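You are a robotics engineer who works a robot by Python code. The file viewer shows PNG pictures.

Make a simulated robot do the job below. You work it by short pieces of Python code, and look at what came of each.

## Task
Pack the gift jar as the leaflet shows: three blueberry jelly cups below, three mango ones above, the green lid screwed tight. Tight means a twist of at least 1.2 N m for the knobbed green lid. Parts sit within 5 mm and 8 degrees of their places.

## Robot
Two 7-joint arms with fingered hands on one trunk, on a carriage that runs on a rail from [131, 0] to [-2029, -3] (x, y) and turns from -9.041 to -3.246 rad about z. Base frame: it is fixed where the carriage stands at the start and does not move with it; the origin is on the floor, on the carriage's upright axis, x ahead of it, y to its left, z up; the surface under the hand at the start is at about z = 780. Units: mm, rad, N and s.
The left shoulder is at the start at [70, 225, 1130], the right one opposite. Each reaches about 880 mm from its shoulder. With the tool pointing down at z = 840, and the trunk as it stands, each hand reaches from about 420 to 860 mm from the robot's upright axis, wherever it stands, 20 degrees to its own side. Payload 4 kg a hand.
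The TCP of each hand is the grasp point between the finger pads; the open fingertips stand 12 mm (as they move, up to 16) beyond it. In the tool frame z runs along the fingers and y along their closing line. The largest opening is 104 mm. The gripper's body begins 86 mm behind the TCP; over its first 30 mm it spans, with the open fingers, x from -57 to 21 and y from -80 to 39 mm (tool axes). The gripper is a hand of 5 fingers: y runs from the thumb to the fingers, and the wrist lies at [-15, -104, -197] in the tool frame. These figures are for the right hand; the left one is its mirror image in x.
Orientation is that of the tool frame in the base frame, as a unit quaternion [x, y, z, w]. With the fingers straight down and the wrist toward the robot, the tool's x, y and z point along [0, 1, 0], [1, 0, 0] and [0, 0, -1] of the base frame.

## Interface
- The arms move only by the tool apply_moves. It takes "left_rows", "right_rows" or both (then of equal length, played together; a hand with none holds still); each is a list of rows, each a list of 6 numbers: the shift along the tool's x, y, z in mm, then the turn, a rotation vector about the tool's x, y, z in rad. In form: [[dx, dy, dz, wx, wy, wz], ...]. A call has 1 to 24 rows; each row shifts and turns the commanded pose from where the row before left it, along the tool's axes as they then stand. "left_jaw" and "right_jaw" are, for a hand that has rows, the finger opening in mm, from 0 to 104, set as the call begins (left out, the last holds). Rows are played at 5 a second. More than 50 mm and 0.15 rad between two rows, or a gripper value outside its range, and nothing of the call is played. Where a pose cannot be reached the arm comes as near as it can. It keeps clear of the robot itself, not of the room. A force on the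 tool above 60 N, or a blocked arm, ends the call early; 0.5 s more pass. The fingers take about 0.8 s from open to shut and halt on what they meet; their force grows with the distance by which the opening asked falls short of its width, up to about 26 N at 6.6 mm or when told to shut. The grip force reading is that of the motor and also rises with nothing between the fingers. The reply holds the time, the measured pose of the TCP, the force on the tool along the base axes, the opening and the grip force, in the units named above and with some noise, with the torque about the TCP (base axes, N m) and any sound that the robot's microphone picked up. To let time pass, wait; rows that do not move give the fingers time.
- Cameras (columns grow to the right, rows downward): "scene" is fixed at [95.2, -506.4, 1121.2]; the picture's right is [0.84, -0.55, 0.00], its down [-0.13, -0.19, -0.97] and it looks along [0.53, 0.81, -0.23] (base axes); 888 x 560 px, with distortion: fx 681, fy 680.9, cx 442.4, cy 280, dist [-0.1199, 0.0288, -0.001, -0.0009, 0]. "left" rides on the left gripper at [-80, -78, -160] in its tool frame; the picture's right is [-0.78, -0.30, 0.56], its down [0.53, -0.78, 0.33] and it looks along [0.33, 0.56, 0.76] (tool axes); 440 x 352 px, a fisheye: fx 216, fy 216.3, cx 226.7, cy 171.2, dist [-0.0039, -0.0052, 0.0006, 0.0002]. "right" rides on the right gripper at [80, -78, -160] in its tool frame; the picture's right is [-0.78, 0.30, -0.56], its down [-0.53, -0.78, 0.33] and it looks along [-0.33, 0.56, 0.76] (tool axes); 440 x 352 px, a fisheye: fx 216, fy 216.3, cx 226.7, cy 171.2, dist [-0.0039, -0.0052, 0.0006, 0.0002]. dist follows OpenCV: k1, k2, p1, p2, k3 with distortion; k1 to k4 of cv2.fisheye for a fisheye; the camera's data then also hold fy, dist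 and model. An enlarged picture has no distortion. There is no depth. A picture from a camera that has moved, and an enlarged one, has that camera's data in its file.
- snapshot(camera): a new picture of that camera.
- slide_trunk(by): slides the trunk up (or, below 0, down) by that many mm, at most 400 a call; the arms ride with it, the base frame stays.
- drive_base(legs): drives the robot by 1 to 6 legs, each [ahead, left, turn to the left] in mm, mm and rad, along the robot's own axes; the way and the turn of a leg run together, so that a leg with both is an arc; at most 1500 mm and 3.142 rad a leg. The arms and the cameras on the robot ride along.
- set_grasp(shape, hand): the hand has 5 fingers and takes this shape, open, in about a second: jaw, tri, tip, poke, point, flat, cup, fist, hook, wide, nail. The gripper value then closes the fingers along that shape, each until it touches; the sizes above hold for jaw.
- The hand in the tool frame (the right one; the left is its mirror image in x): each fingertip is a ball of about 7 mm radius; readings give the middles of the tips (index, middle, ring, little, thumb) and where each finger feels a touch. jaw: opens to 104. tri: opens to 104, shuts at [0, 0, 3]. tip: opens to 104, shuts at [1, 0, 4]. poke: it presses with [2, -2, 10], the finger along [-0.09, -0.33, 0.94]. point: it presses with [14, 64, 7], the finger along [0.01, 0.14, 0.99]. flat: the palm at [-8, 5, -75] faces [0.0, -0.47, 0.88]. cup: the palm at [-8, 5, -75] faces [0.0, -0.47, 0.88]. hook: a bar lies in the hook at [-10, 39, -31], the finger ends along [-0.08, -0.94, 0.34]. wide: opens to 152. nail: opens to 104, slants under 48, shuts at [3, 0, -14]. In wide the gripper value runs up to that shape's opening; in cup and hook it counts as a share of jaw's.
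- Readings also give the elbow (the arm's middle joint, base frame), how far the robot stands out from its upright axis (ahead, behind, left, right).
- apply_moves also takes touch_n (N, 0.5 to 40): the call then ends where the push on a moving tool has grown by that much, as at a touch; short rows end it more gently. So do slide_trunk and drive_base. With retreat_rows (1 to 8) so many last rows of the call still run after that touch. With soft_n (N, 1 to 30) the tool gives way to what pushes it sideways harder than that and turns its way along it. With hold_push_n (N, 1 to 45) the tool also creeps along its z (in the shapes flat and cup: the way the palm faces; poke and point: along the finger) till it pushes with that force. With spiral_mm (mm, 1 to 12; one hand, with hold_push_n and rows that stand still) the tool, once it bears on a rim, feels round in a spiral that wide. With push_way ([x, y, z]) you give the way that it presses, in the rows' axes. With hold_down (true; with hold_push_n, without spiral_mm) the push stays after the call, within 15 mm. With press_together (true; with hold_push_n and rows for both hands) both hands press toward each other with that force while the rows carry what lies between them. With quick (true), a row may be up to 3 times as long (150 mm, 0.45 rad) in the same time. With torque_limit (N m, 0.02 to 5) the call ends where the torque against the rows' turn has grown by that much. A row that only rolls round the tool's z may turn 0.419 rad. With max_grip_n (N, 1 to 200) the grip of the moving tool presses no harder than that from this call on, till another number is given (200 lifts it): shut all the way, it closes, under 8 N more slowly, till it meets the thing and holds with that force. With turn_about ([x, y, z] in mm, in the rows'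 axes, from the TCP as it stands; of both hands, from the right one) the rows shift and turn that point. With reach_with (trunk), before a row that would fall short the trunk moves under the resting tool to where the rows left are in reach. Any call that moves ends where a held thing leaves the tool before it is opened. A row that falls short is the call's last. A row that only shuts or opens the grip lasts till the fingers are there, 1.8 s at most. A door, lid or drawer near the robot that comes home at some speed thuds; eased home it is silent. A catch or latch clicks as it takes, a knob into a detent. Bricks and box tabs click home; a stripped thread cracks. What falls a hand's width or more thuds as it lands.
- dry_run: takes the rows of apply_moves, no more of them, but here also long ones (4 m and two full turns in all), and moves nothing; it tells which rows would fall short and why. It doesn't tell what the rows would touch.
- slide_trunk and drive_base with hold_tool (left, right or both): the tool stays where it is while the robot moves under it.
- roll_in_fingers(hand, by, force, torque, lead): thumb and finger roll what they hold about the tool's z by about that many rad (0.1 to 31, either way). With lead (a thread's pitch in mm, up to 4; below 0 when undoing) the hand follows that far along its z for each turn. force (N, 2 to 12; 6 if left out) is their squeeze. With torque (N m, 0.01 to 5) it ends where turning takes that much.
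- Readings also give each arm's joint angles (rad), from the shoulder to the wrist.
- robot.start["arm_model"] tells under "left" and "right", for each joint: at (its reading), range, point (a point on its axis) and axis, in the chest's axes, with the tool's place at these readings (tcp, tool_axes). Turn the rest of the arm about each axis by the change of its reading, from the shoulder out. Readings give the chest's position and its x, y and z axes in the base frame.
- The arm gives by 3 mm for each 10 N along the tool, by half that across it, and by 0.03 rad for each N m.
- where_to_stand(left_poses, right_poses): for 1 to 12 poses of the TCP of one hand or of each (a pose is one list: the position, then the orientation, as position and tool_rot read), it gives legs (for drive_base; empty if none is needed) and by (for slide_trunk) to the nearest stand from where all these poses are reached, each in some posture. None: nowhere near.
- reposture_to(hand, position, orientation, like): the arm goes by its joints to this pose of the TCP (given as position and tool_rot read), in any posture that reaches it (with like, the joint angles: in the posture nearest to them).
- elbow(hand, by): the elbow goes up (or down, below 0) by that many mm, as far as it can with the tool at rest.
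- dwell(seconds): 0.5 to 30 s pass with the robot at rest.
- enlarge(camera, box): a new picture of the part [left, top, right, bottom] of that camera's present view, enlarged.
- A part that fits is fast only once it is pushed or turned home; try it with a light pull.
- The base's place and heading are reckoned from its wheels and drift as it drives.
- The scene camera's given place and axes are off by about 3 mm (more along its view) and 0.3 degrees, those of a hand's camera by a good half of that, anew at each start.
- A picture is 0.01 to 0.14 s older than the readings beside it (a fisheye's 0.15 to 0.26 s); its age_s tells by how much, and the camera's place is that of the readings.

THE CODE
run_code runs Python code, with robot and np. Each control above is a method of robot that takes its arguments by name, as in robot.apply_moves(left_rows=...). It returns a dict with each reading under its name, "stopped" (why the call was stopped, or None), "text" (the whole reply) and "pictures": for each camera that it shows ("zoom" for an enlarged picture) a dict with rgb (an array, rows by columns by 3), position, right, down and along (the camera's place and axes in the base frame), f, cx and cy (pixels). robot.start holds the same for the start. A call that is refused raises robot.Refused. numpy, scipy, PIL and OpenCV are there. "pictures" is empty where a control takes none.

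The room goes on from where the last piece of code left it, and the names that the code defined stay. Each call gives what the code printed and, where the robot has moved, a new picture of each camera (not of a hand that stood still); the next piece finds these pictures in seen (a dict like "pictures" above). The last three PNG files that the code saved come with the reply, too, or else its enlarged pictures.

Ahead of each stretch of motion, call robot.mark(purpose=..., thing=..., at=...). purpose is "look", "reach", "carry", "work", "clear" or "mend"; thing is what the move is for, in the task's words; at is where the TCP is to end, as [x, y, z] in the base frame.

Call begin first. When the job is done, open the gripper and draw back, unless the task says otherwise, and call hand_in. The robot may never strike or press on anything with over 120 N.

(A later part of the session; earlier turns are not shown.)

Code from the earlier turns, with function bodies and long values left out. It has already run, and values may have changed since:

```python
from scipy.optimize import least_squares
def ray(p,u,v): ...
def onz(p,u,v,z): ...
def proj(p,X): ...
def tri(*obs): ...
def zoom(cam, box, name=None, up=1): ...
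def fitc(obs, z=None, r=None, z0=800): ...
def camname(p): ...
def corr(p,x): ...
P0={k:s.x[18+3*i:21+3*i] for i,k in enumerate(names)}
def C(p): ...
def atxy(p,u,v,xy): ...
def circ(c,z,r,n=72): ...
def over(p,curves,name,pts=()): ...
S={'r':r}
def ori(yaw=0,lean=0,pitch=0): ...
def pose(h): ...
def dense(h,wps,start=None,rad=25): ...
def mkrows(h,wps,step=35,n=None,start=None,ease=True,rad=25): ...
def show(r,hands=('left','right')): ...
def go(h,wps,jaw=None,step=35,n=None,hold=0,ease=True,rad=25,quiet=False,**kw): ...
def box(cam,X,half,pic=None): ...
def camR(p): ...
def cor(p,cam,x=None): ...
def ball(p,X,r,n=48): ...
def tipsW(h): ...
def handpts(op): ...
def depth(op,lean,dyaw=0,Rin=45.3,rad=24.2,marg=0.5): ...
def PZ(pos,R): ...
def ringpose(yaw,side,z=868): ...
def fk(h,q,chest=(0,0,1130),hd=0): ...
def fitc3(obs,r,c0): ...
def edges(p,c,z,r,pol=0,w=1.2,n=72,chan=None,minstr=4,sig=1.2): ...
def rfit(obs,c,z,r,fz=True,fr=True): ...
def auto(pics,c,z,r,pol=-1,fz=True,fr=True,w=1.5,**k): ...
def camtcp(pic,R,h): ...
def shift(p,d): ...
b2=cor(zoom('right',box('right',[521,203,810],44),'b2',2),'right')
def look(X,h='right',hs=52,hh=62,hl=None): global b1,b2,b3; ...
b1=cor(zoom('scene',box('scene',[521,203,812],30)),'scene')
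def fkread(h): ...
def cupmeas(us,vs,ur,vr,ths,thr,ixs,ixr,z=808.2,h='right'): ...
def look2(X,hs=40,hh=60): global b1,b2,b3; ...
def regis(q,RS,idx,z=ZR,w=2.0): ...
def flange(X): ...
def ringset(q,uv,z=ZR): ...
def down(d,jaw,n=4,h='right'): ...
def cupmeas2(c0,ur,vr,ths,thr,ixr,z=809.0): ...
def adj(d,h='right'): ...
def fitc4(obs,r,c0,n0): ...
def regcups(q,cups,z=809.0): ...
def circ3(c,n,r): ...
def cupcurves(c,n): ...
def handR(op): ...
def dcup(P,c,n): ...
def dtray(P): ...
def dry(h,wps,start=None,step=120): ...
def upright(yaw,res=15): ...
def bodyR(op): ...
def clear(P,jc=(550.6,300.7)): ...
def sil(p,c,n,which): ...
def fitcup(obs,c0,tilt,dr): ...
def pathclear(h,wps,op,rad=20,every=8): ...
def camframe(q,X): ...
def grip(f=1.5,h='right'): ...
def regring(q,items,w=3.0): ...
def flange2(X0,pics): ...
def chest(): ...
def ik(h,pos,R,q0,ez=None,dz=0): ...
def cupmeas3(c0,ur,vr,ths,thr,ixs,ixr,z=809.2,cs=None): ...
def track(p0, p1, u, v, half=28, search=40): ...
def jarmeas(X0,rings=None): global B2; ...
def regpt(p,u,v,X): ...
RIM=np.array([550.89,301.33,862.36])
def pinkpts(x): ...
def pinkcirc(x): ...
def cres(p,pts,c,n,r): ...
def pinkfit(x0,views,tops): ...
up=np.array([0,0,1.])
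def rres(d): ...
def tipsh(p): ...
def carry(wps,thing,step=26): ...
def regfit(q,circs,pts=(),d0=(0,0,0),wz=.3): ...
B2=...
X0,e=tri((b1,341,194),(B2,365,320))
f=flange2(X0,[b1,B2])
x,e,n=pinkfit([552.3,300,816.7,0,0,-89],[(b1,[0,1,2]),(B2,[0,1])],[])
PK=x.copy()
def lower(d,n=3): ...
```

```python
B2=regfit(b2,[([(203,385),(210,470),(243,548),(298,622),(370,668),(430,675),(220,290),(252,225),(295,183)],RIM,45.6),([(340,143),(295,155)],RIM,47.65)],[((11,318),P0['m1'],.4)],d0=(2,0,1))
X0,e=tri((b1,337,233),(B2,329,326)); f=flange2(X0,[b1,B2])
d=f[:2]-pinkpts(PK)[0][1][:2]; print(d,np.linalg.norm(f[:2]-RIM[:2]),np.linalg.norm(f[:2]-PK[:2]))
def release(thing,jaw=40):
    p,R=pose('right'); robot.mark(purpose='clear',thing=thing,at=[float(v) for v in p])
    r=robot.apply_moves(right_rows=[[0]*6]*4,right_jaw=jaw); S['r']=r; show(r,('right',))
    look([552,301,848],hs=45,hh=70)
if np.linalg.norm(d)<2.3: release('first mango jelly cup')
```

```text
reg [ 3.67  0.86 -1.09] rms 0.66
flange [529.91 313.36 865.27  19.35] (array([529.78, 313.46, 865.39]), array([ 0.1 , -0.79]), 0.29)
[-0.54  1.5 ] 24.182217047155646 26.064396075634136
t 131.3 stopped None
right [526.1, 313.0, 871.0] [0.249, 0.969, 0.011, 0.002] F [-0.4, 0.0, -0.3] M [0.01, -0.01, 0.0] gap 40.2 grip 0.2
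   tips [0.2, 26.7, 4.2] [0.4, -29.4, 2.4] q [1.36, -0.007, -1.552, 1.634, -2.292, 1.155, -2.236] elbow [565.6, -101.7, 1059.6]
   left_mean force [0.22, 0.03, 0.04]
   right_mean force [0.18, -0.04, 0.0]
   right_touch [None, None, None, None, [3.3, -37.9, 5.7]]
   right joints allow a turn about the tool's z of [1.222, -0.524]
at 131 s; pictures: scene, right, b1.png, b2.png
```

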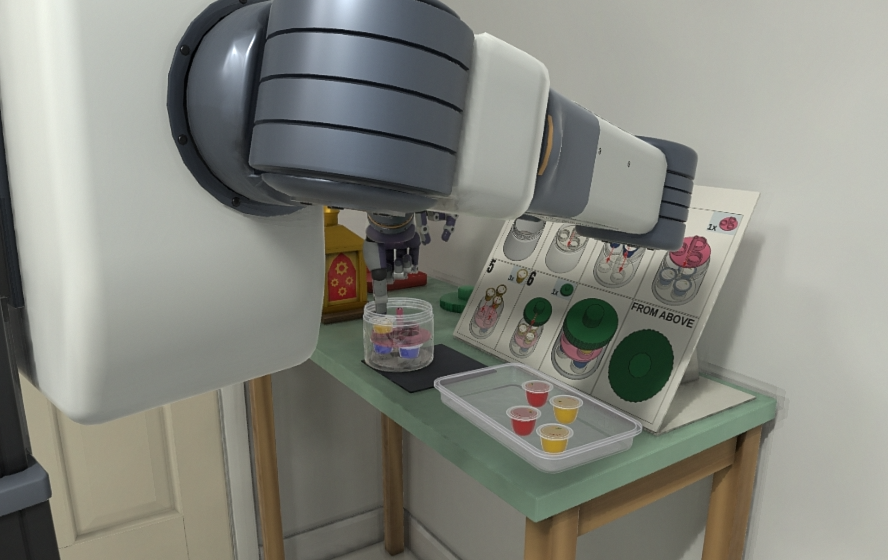

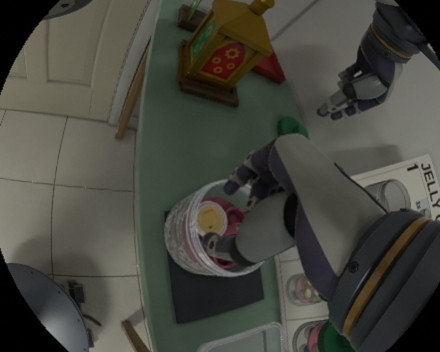

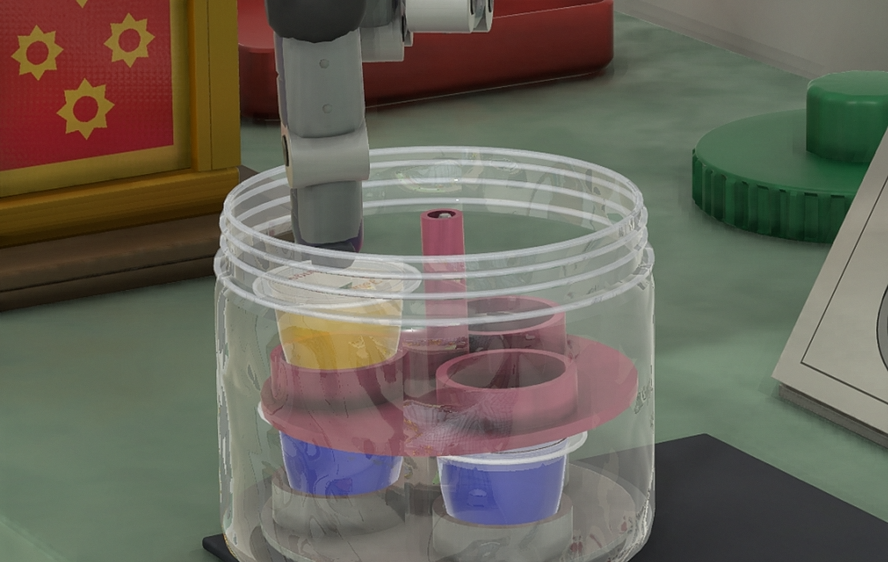

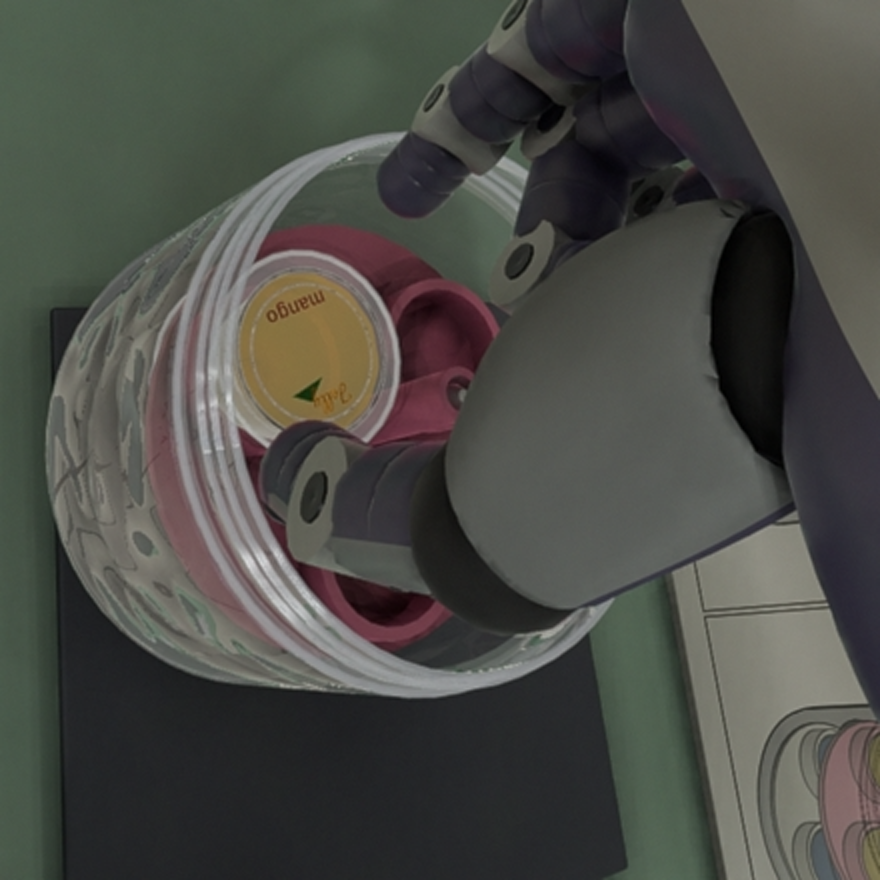

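```python
Y2=np.array([602.8,13.2,809.2])
p,R=pose('right')
T=np.array([601.9,12.4,827.])
p1=p+R.apply([-0.6,0.9,-4])
wps=[([p1[0],p1[1],897],ori(61,0,-1.5)),([560,170,895],ori(52,0,-1.5)),([T[0]-2,T[1]+6,868],ori(45,0,-1.5)),(T,ori(45,0,-1.5))]
t=dry('right',wps); print(pathclear('right',wps,45))
robot.mark(purpose='reach',thing='second mango jelly cup',at=[602,12.4,812.6])
rows=[[-0.6,0.9,-4,0,0,0]]+mkrows('right',wps,step=32,start=(p1,R),rad=18)
r=robot.apply_moves(right_rows=rows[:3]+rows[3:]+[[0.]*6]*3); S['r']=r; show(r,('right',))
look(Y2+[0,0,5],h='right',hs=40,hh=70)
b3=cor(zoom('left',[355,250,440,352],'b3',2),'left')
```

```text
6 rows: every row is in reach
right 
{'jar': (0.0, 0.0), 'table': (37.3, 0.98), 'tray': (8.8, 0.98), 'leaflet': (54.2, 0.98)}
t 134.8 stopped None
right [599.8, 11.5, 825.0] [0.383, 0.924, 0.014, 0.004] F [-1.1, 0.4, -0.8] M [-0.01, 0.0, -0.03] gap 39.2 grip 0.1
   tips [0.2, 26.7, 4.2] [-0.1, -27.4, 3.8] q [1.199, 0.892, -1.541, 2.21, -2.445, 1.049, -2.197] elbow [512.9, -396.2, 1045.8]
   left_mean force [0.08, -0.08, -0.24]
   right_mean force [0.55, 0.09, -0.31]
   right joints allow a turn about the tool's z of [5.585, -0.524]
at 135 s; pictures: scene, right, b1.png, b2.png, b3.png
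```

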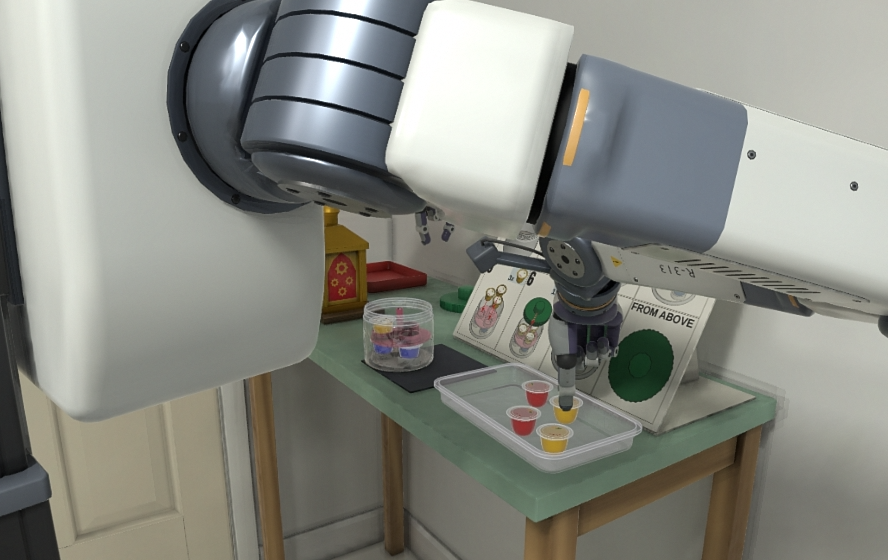

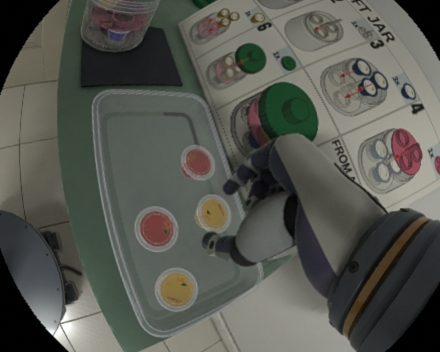

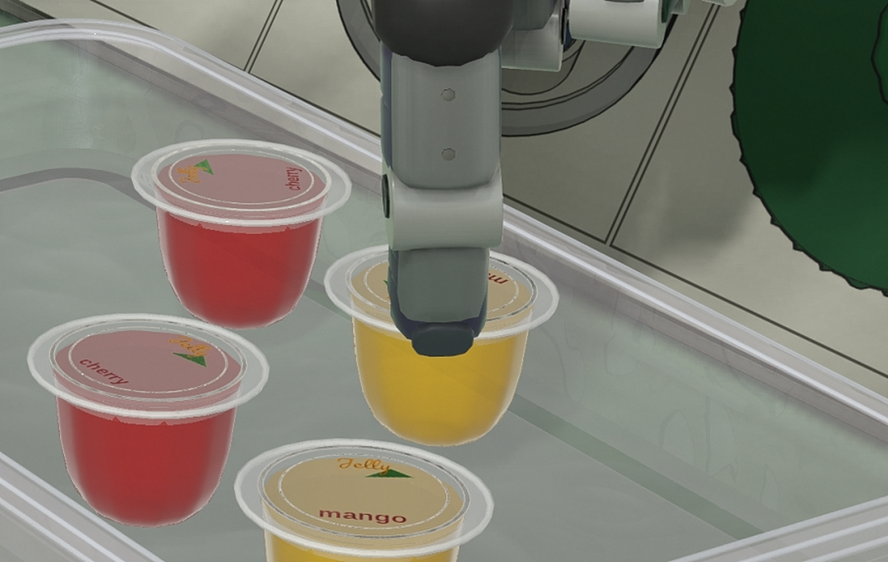

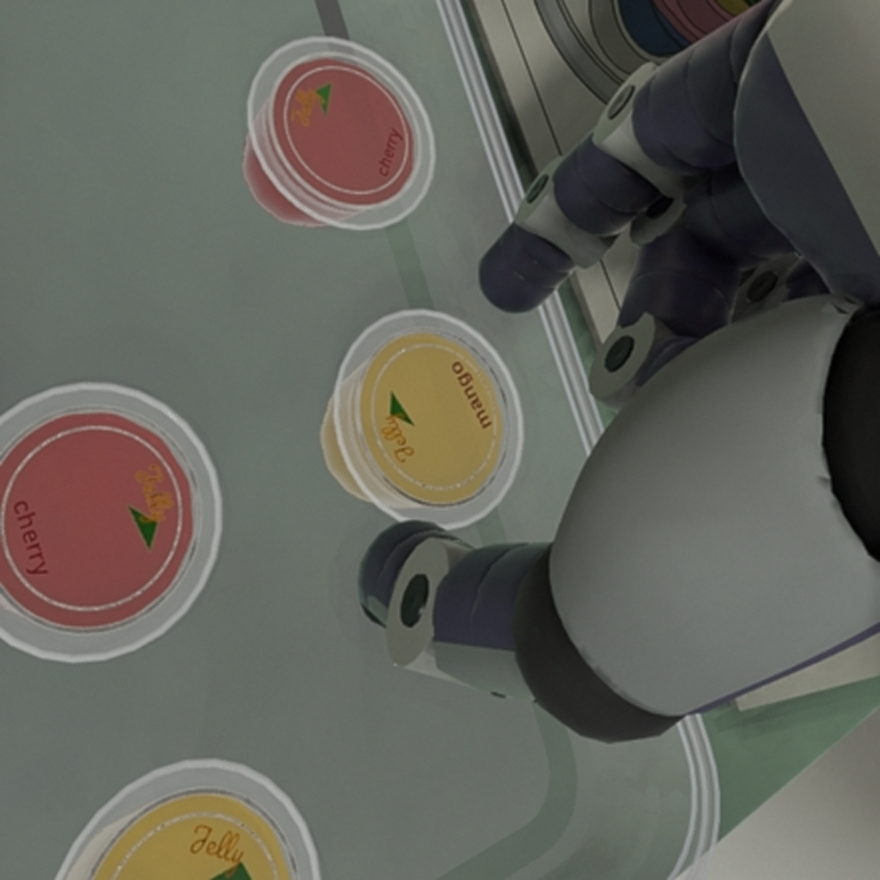

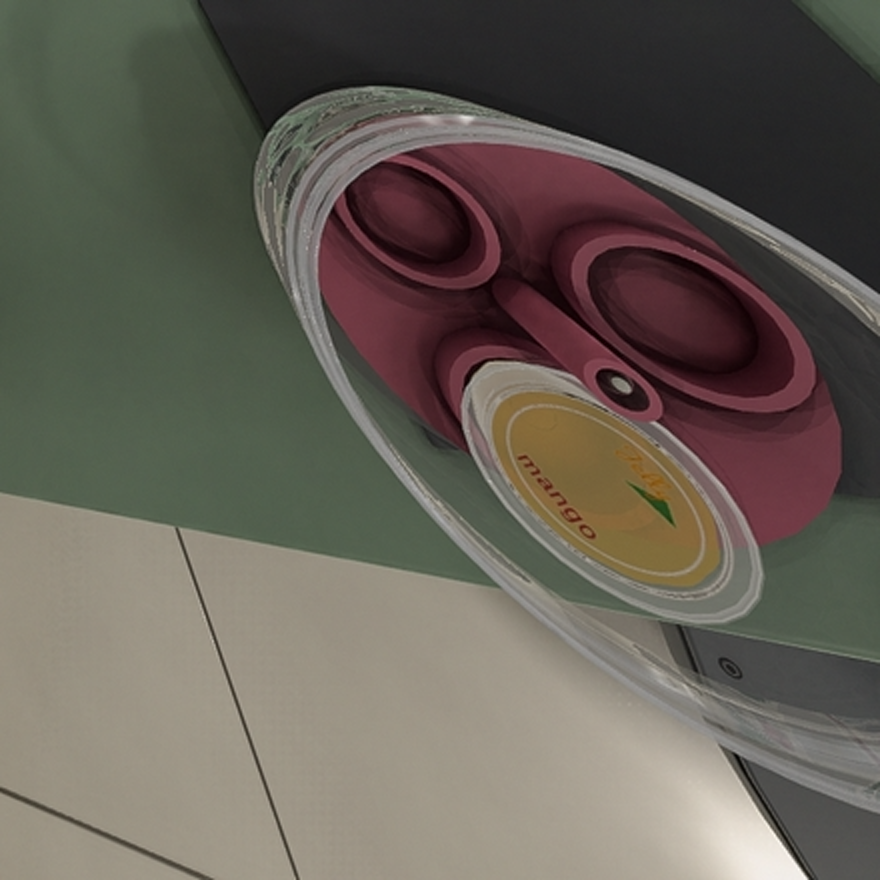

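```python
Mct=np.array([[-0.78,0.30,-0.56],[-0.53,-0.78,0.33],[-0.33,0.56,0.76]])
THc=np.array([-13.64,61.92,178.87]); THt=np.array([-0.7,-30.9,2.7])
CUPc=np.array([-3.81,38.45,193.96])-Mct@np.array([-0.41,-0.1,0.08])
def cupoff(c0,ur,vr,ths):
    cs=auto([b1],c0,809.2,19.45,fz=False,fr=False,w=1.5)[0]
    cr=auto([b2],onz(b2,ur,vr,809.2),809.2,19.1,fz=False,w=2)[0]
    u,v=proj(b2,cr[:3])[0]; o,d=ray(b2,u,v)
    M=np.array([b2['right'],b2['down'],b2['along']])
    thc=THc+Mct@(np.array(S['r']['right_fingertips'][4])-THt)
    os_,ds=ray(b1,*ths)
    def res(t):
        cam=cs[:3]-d*t[0]; th=cam+M.T@thc; w=th-os_; return w-ds*(w@ds)
    s=least_squares(res,[200.]); cam=cs[:3]-d*s.x[0]
    off=M@(cs[:3]-cam)-CUPc
    p,R=pose('right'); offt=R.inv().apply(M.T@off)
    th=cam+M.T@thc
    over(b1,[ball(b1,th,7),circ(cs,809.2,19.45)],'o1',[th])
    print('cs',cs,'cr',cr,'res',s.fun,'camshift',cam-b2['position'],'off',offt); return cs,offt
cs,off=cupoff(Y2,428,420,(440,300))
```

```text
cs [602.75  12.88 809.2   19.45] cr [600.87  13.74 809.2   19.06] res [-0.18  0.1  -0.12] camshift [ 1.23 -0.86  1.  ] off [ 0.41  2.05 14.05]
at 135 s; pictures: o1.png
```

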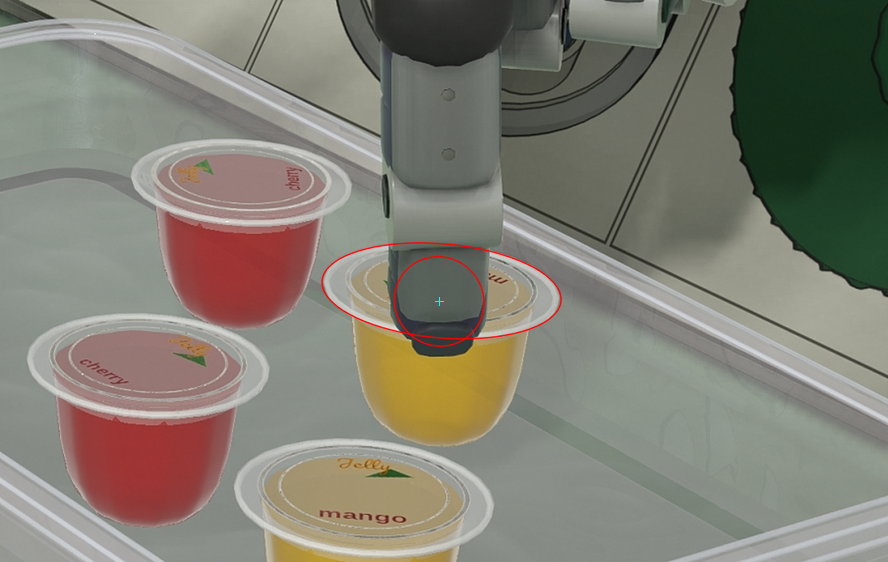

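```python
csY=cs.copy()
def descend(off,jaw=None):
    rows=[[off[0]*.7,off[1]*.7,off[2]*.2,0,0,0],[off[0]*.3,off[1]*.3,off[2]*.35,0,0,0],[0,0,off[2]*.3,0,0,0],[0,0,off[2]*.15,0,0,0]]
    rows=[[float(v) for v in r_] for r_ in rows]+[[0.]*6]*3
    kw={} if jaw is None else {'right_jaw':jaw}
    r=robot.apply_moves(right_rows=rows,**kw); S['r']=r; show(r,('right',))
    look(csY[:3],h='right',hs=36,hh=45)
descend(off,45)
```

```text
t 136.3 stopped None
right [600.2, 13.7, 812.2] [0.383, 0.924, 0.014, 0.004] F [-0.2, 0.0, -0.1] M [0.02, 0.01, 0.0] gap 42.9 grip 0.2
   tips [-0.1, 29.1, 4.0] [0.5, -29.5, 3.8] q [1.171, 0.88, -1.552, 2.187, -2.48, 1.03, -2.19] elbow [513.3, -393.8, 1041.3]
   left_mean force [0.11, -0.23, -0.12]
   right_mean force [0.25, -0.17, -0.14]
   right joints allow a turn about the tool's z of [5.585, -0.524]
at 136 s; pictures: scene, right, b1.png, b2.png
```

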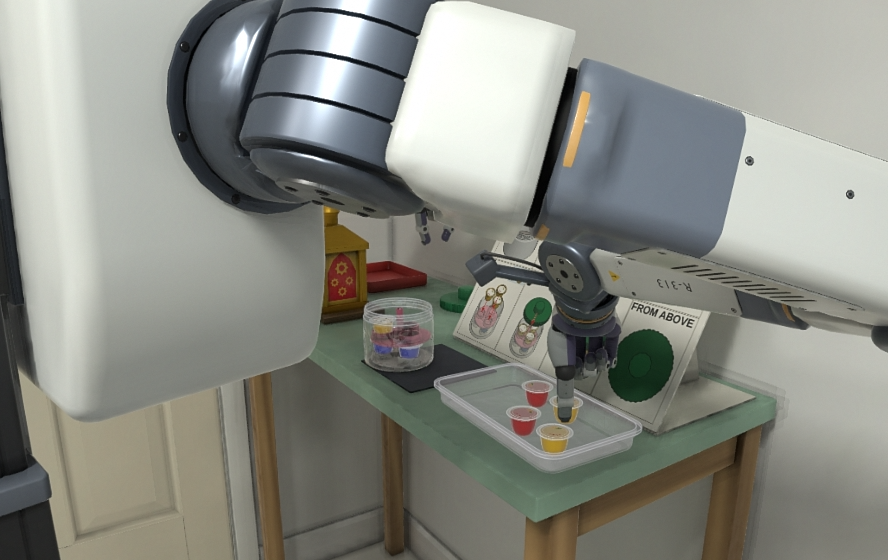

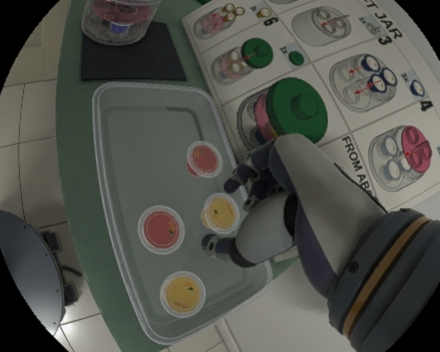

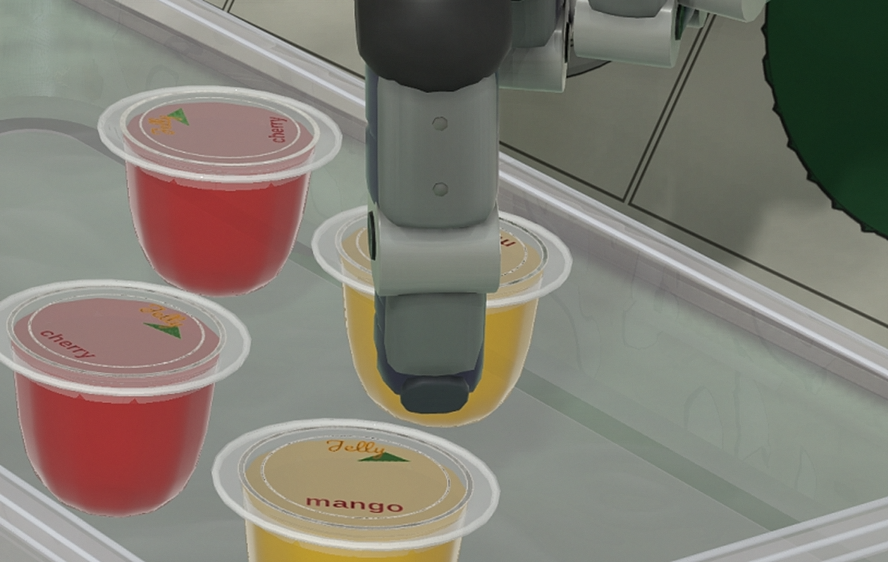

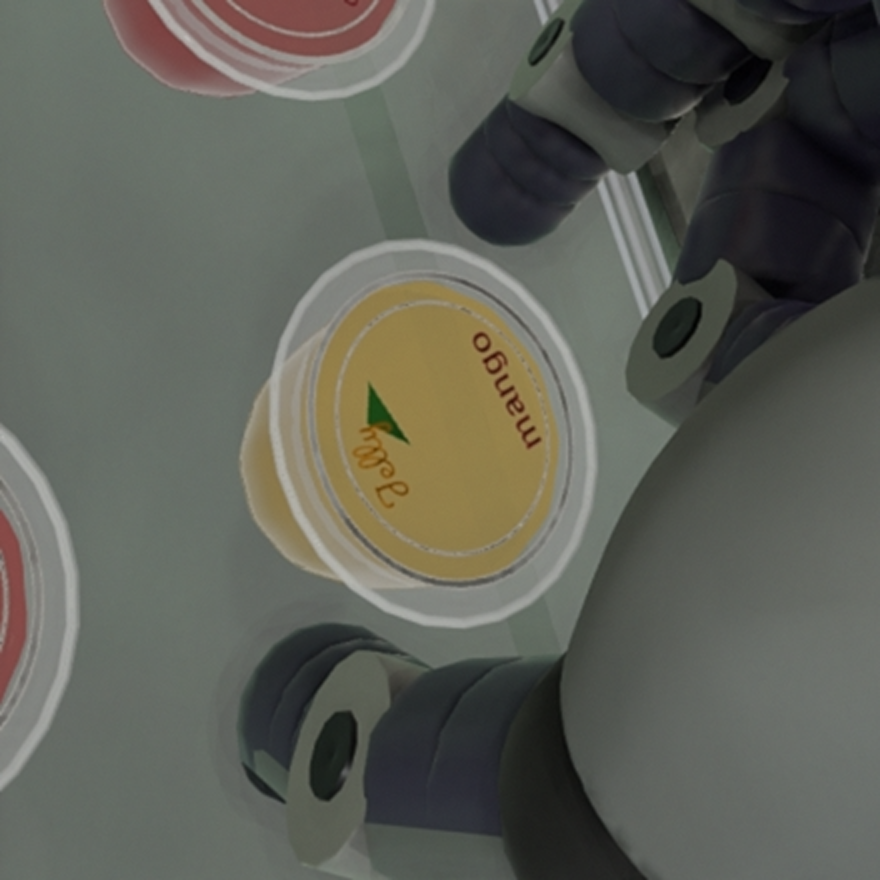

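```python
def cupoff2(ur,vr,ths,thr):
    cs=csY
    cr=auto([b2],onz(b2,ur,vr,809.2),809.2,19.1,fz=False,w=2)[0]
    B2=shift(b2,cs[:2]-cr[:2]); th,e=tri((b1,*ths),(B2,*thr))
    p,R=pose('right')
    print('cr',cr,'th',th,e,'cup-th (tool)',R.inv().apply(cs[:3]-th),'cam cup',camframe(B2,cs[:3]),'cam th',camframe(B2,th))
    over(b1,[ball(b1,th,7),circ(cs,809.2,19.45)],'o1',[th]); over(B2,[ball(B2,th,7),circ(cs,809.2,19.1)],'o2',[th])
print('ref cup-th',ori(38,0,-1.5).inv().apply(np.array([549.4,124.08,809.2])-[526.13,105.99,806.64]))
cupoff2(433,433,(431,353),(326,710))
cs,off=cupoff(csY,433,433,(431,353))
```

```text
ref cup-th [-0.07 29.53 -1.79]
cr [601.02  14.19 809.2   19.04] th [582.26  -7.07 805.81] [0.01, 0.01] cup-th (tool) [-0.36 28.68 -2.56] cam cup [ -3.62  37.96 192.78] cam th [-13.75  60.89 178.61]
cs [602.65  12.8  809.2   19.45] cr [601.02  14.19 809.2   19.04] res [-0.79  0.41 -0.57] camshift [ 1.14 -1.39  0.69] off [-0.25  0.01 -0.39]
at 136 s; pictures: o2.png, o1.png
```

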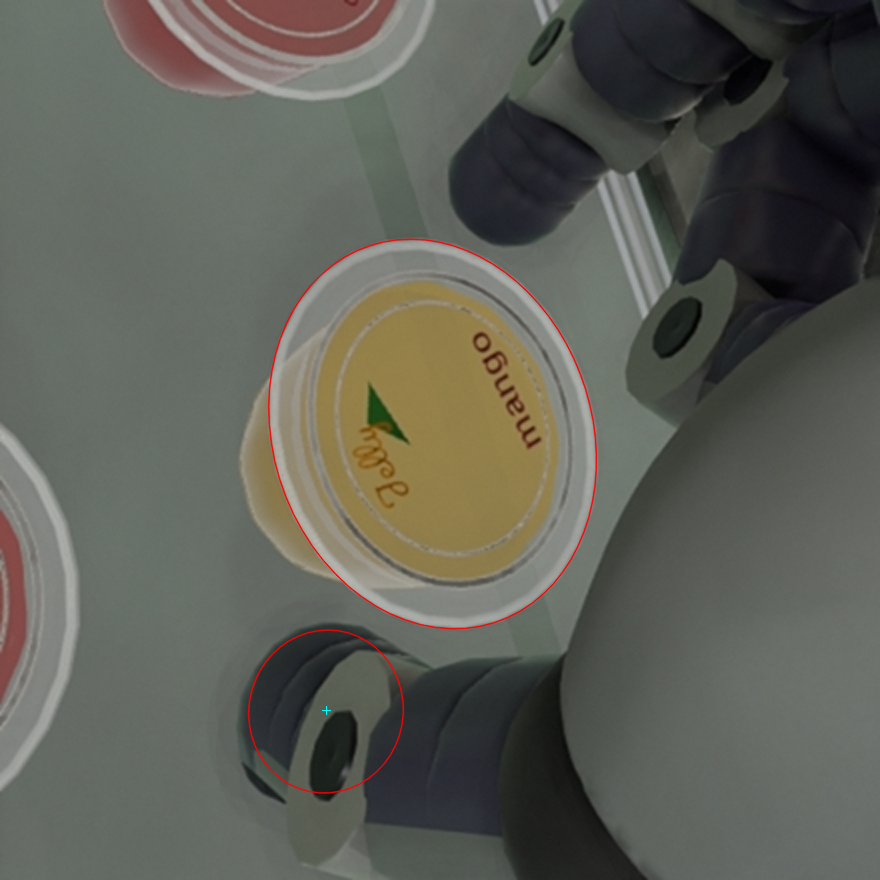

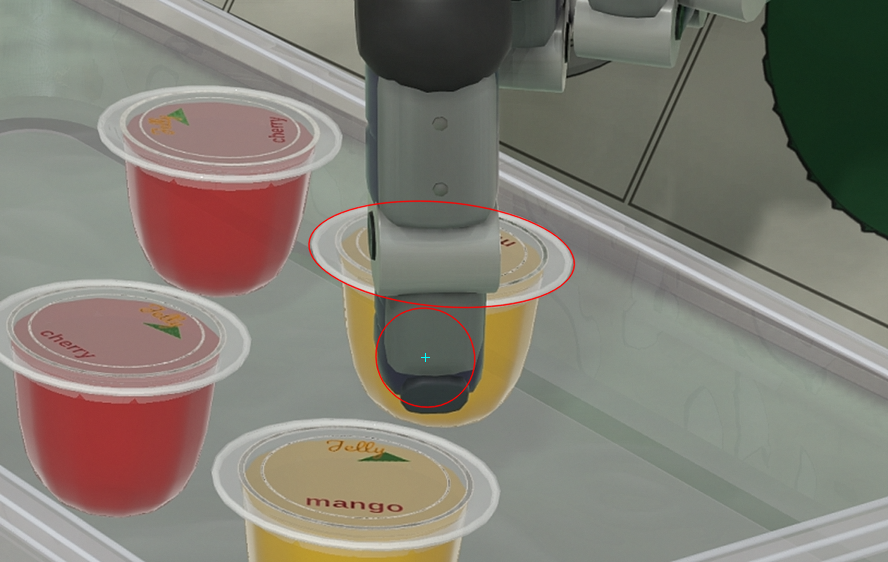

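```python
p0=b1
r=adj([0,-0.1,-0.8])
look(csY[:3],h='right',hs=36,hh=45)
t1=track(p0,b1,431,385); t2=track(p0,b1,440,155); print(t1,t2)
dv=(t1[0][1]+t2[0][1])/2/7.15/0.93; print('down mm',dv)
if -1.3<dv<-0.35:
    r=grip(); look(csY[:3],h='right',hs=36,hh=45)
```

```text
t 137.0 stopped None
right [603.5, 12.6, 811.6] [0.383, 0.924, 0.014, 0.004] F [-0.1, 0.4, 0.3] M [0.01, -0.01, 0.03] gap 42.9 grip 0.1
   tips [-0.1, 29.1, 4.0] [0.5, -29.5, 3.8] q [1.171, 0.881, -1.552, 2.185, -2.478, 1.028, -2.194] elbow [511.0, -393.3, 1042.3]
   left_mean force [0.1, -0.02, 0.13]
   right_mean force [-0.11, 0.08, 0.23]
   right joints allow a turn about the tool's z of [5.585, -0.524]
(array([ 7.36, -0.05]), array([430.98, 385.12]), 0.9938444495201111) (array([ 7.58, -0.09]), array([439.99, 155.14]), 0.8867899775505066)
down mm -0.010755008892041685
at 137 s; pictures: scene, b1.png, b2.png
```

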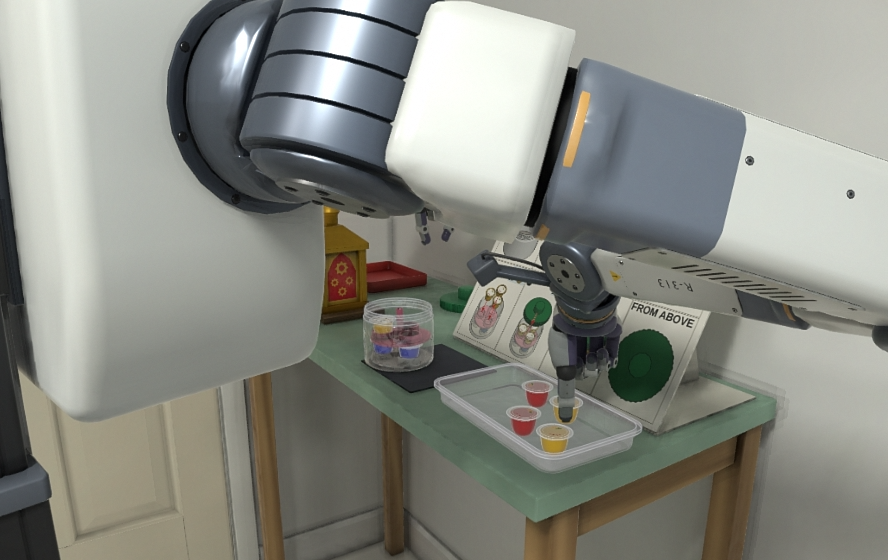

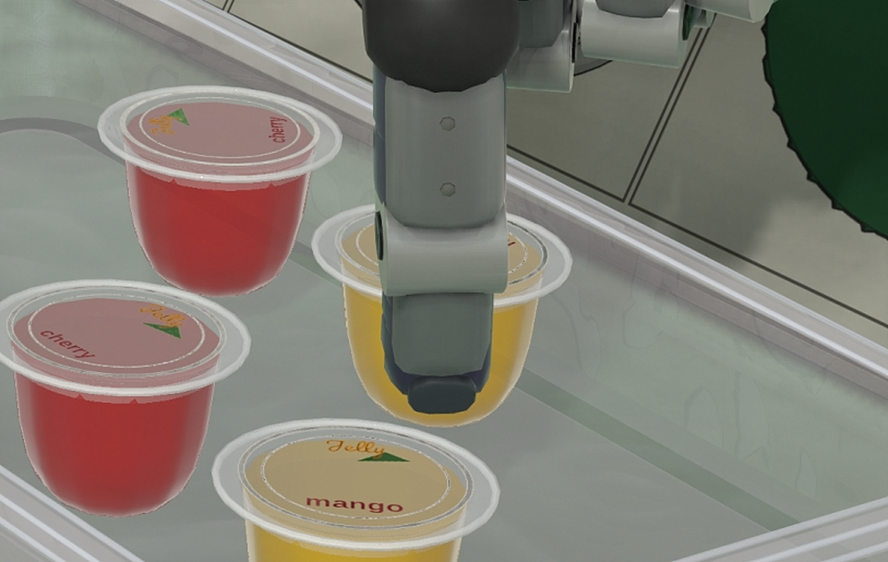

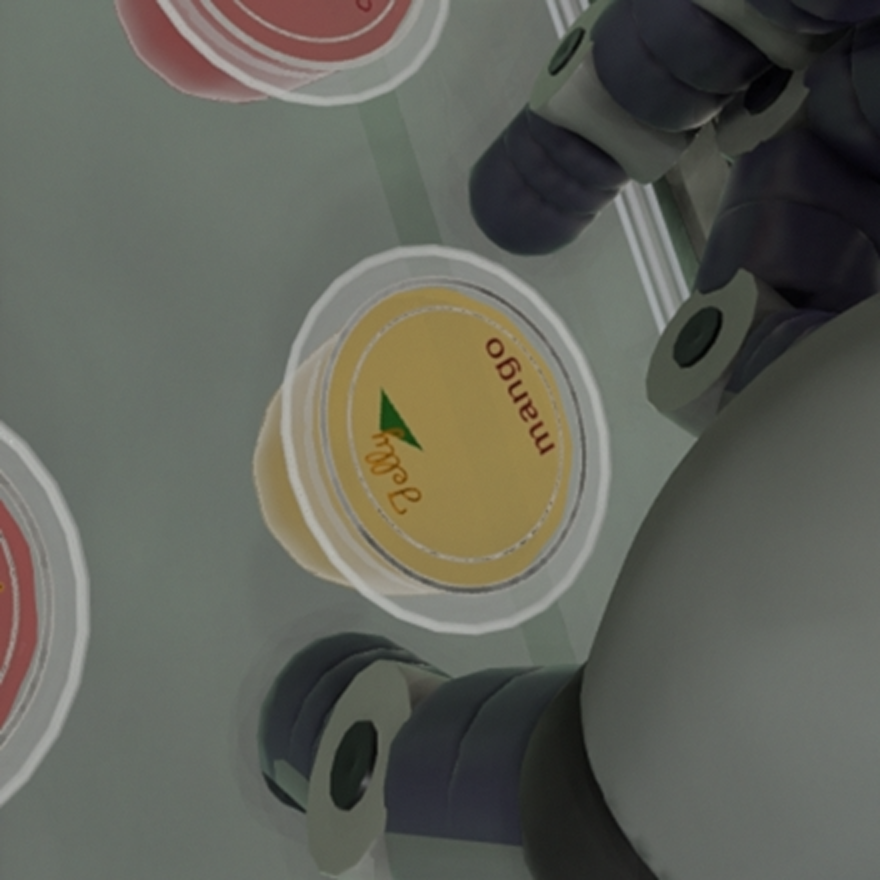

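```python
cupoff2(446,439,(438.4,353),(346,719))
```

```text
cr [602.35  13.08 809.2   19.17] th [582.91  -7.74 805.84] [0.12, 0.12] cup-th (tool) [ 0.58 28.7  -2.53] cam cup [ -4.36  37.76 193.5 ] cam th [-13.72  61.2  179.59]
at 137 s; pictures: o1.png, o2.png
```

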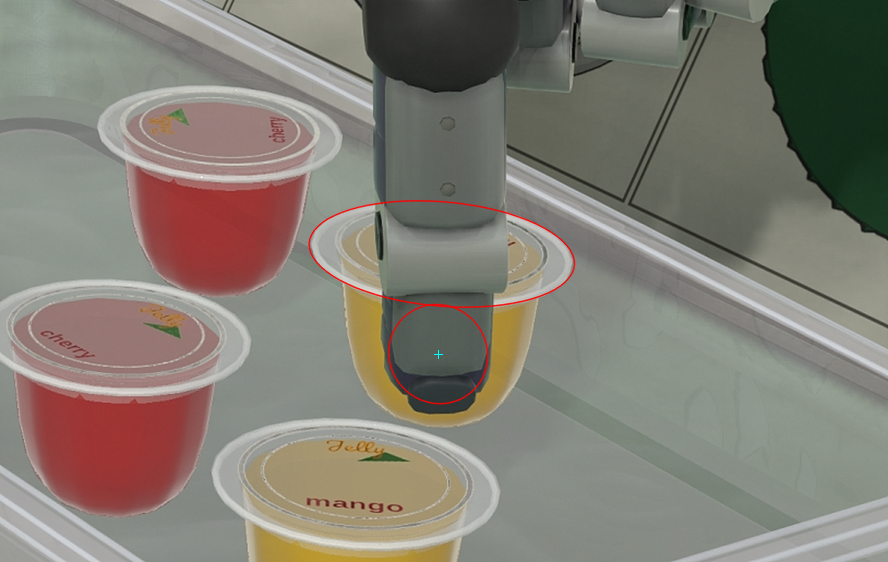

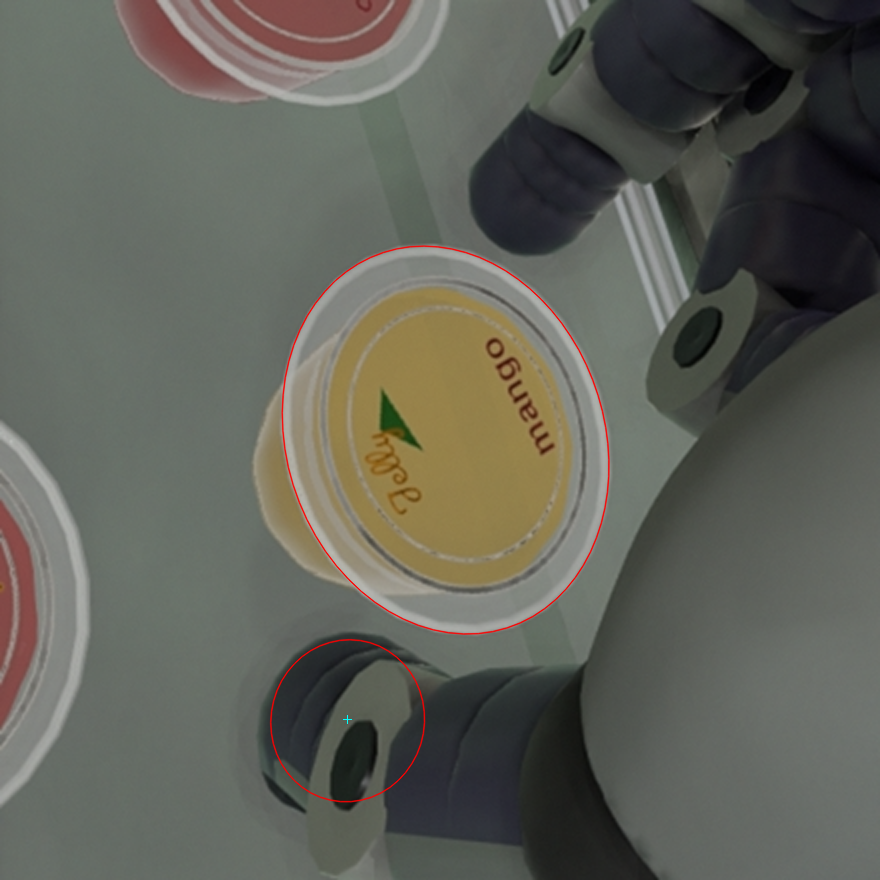

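```python
p0=b1
r=adj([0.4,0,-0.6])
look(csY[:3],h='right',hs=36,hh=45)
t1=track(p0,b1,438,385); t2=track(p0,b1,447,155); print(t1,t2)
dv=(t1[0][1]+t2[0][1])/2/7.15/0.93; du=(t1[0][0]+t2[0][0])/2/7.15; print('down mm',dv,'right mm',du)
if -1.2<dv<-0.25 and -1.1<du<0.2:
    r=grip(); look(csY[:3],h='right',hs=36,hh=45)
```

```text
t 137.7 stopped None
right [602.3, 12.6, 813.4] [0.383, 0.924, 0.014, 0.004] F [-0.3, -0.3, 0.3] M [0.01, -0.02, 0.02] gap 42.9 grip 0.0
   tips [-0.1, 29.1, 4.0] [0.5, -29.5, 3.8] q [1.175, 0.881, -1.552, 2.187, -2.477, 1.03, -2.194] elbow [511.0, -393.3, 1042.3]
   left_mean force [-0.27, -0.09, 0.12]
   right_mean force [0.06, 0.29, 0.01]
   right joints allow a turn about the tool's z of [5.585, -0.524]
(array([ 0.22, -7.11]), array([437.98, 385.12]), 0.9929948449134827) (array([ 0.08, -7.22]), array([446.99, 155.14]), 0.8820609450340271)
down mm -1.077253804259555 right mm 0.020795794321106863
t 138.9 stopped None
right [602.3, 12.6, 813.3] [0.383, 0.924, 0.014, 0.004] F [-0.2, 0.3, 0.4] M [-0.01, 0.03, 0.02] gap 35.2 grip 1.8
   tips [-0.6, 25.0, 3.7] [-0.1, -25.3, 3.6] q [1.175, 0.881, -1.552, 2.185, -2.477, 1.03, -2.194] elbow [511.0, -393.3, 1042.3]
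   left_mean force [-0.13, 0.13, 0.06]
   right_mean force [0.01, -0.13, 0.09]
   right_touch [[-0.9, 18.6, 4.3], None, None, None, [1.5, -18.6, 2.8]]
   right joints allow a turn about the tool's z of [5.585, -0.524]
at 139 s; pictures: scene, right, b1.png, b2.png
```

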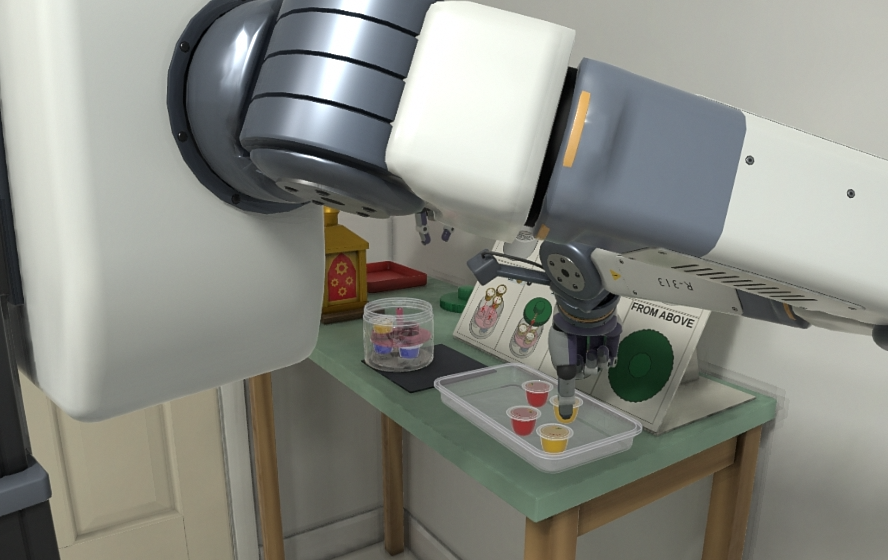

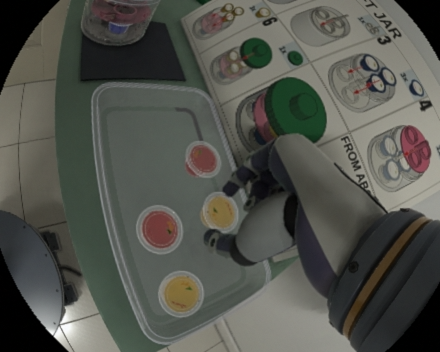

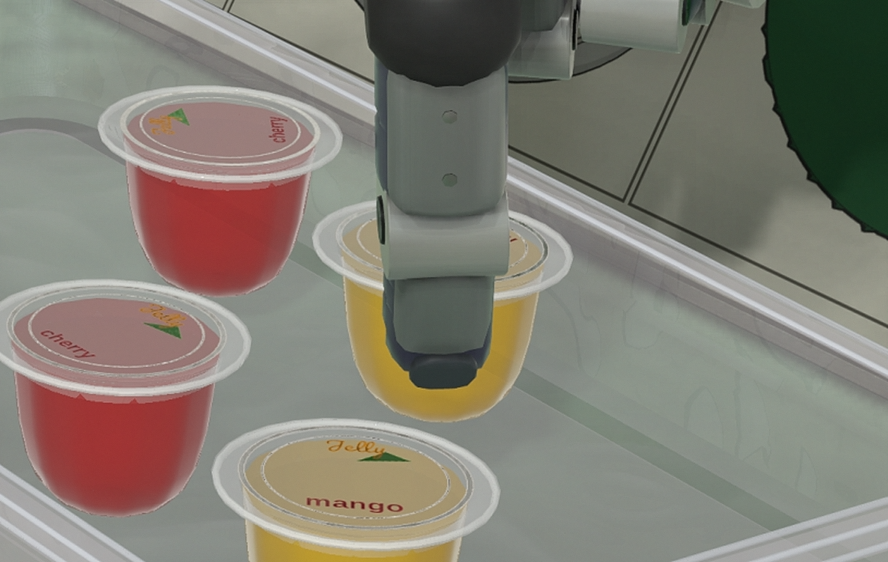

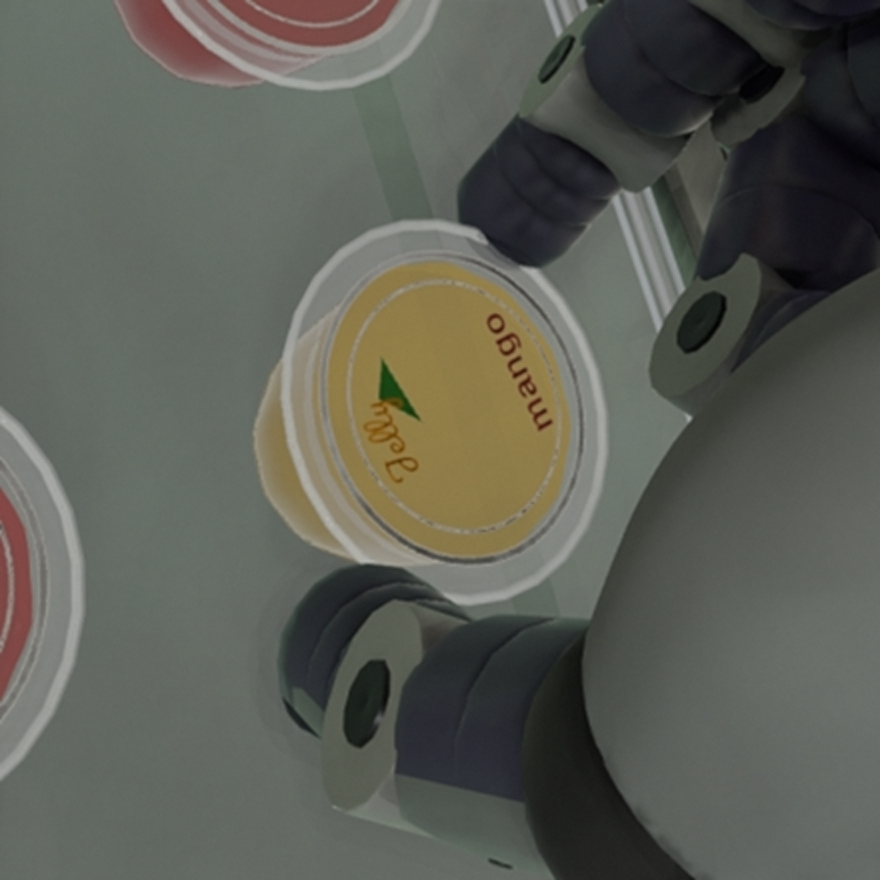

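```python
Y3=np.array([539.7,-36.4,809.2])
q1=cor(zoom('scene',box('scene',Y3,40)),'scene'); q2=cor(zoom('right',[115,225,255,352],'q2',2),'right')
j1=cor(zoom('scene',box('scene',[550,301,845],42),'j1'),'scene'); j3=cor(zoom('left',[355,250,440,352],'j3',2),'left')
```

```text
at 139 s; pictures: q2.png, j1.png, j3.png
```

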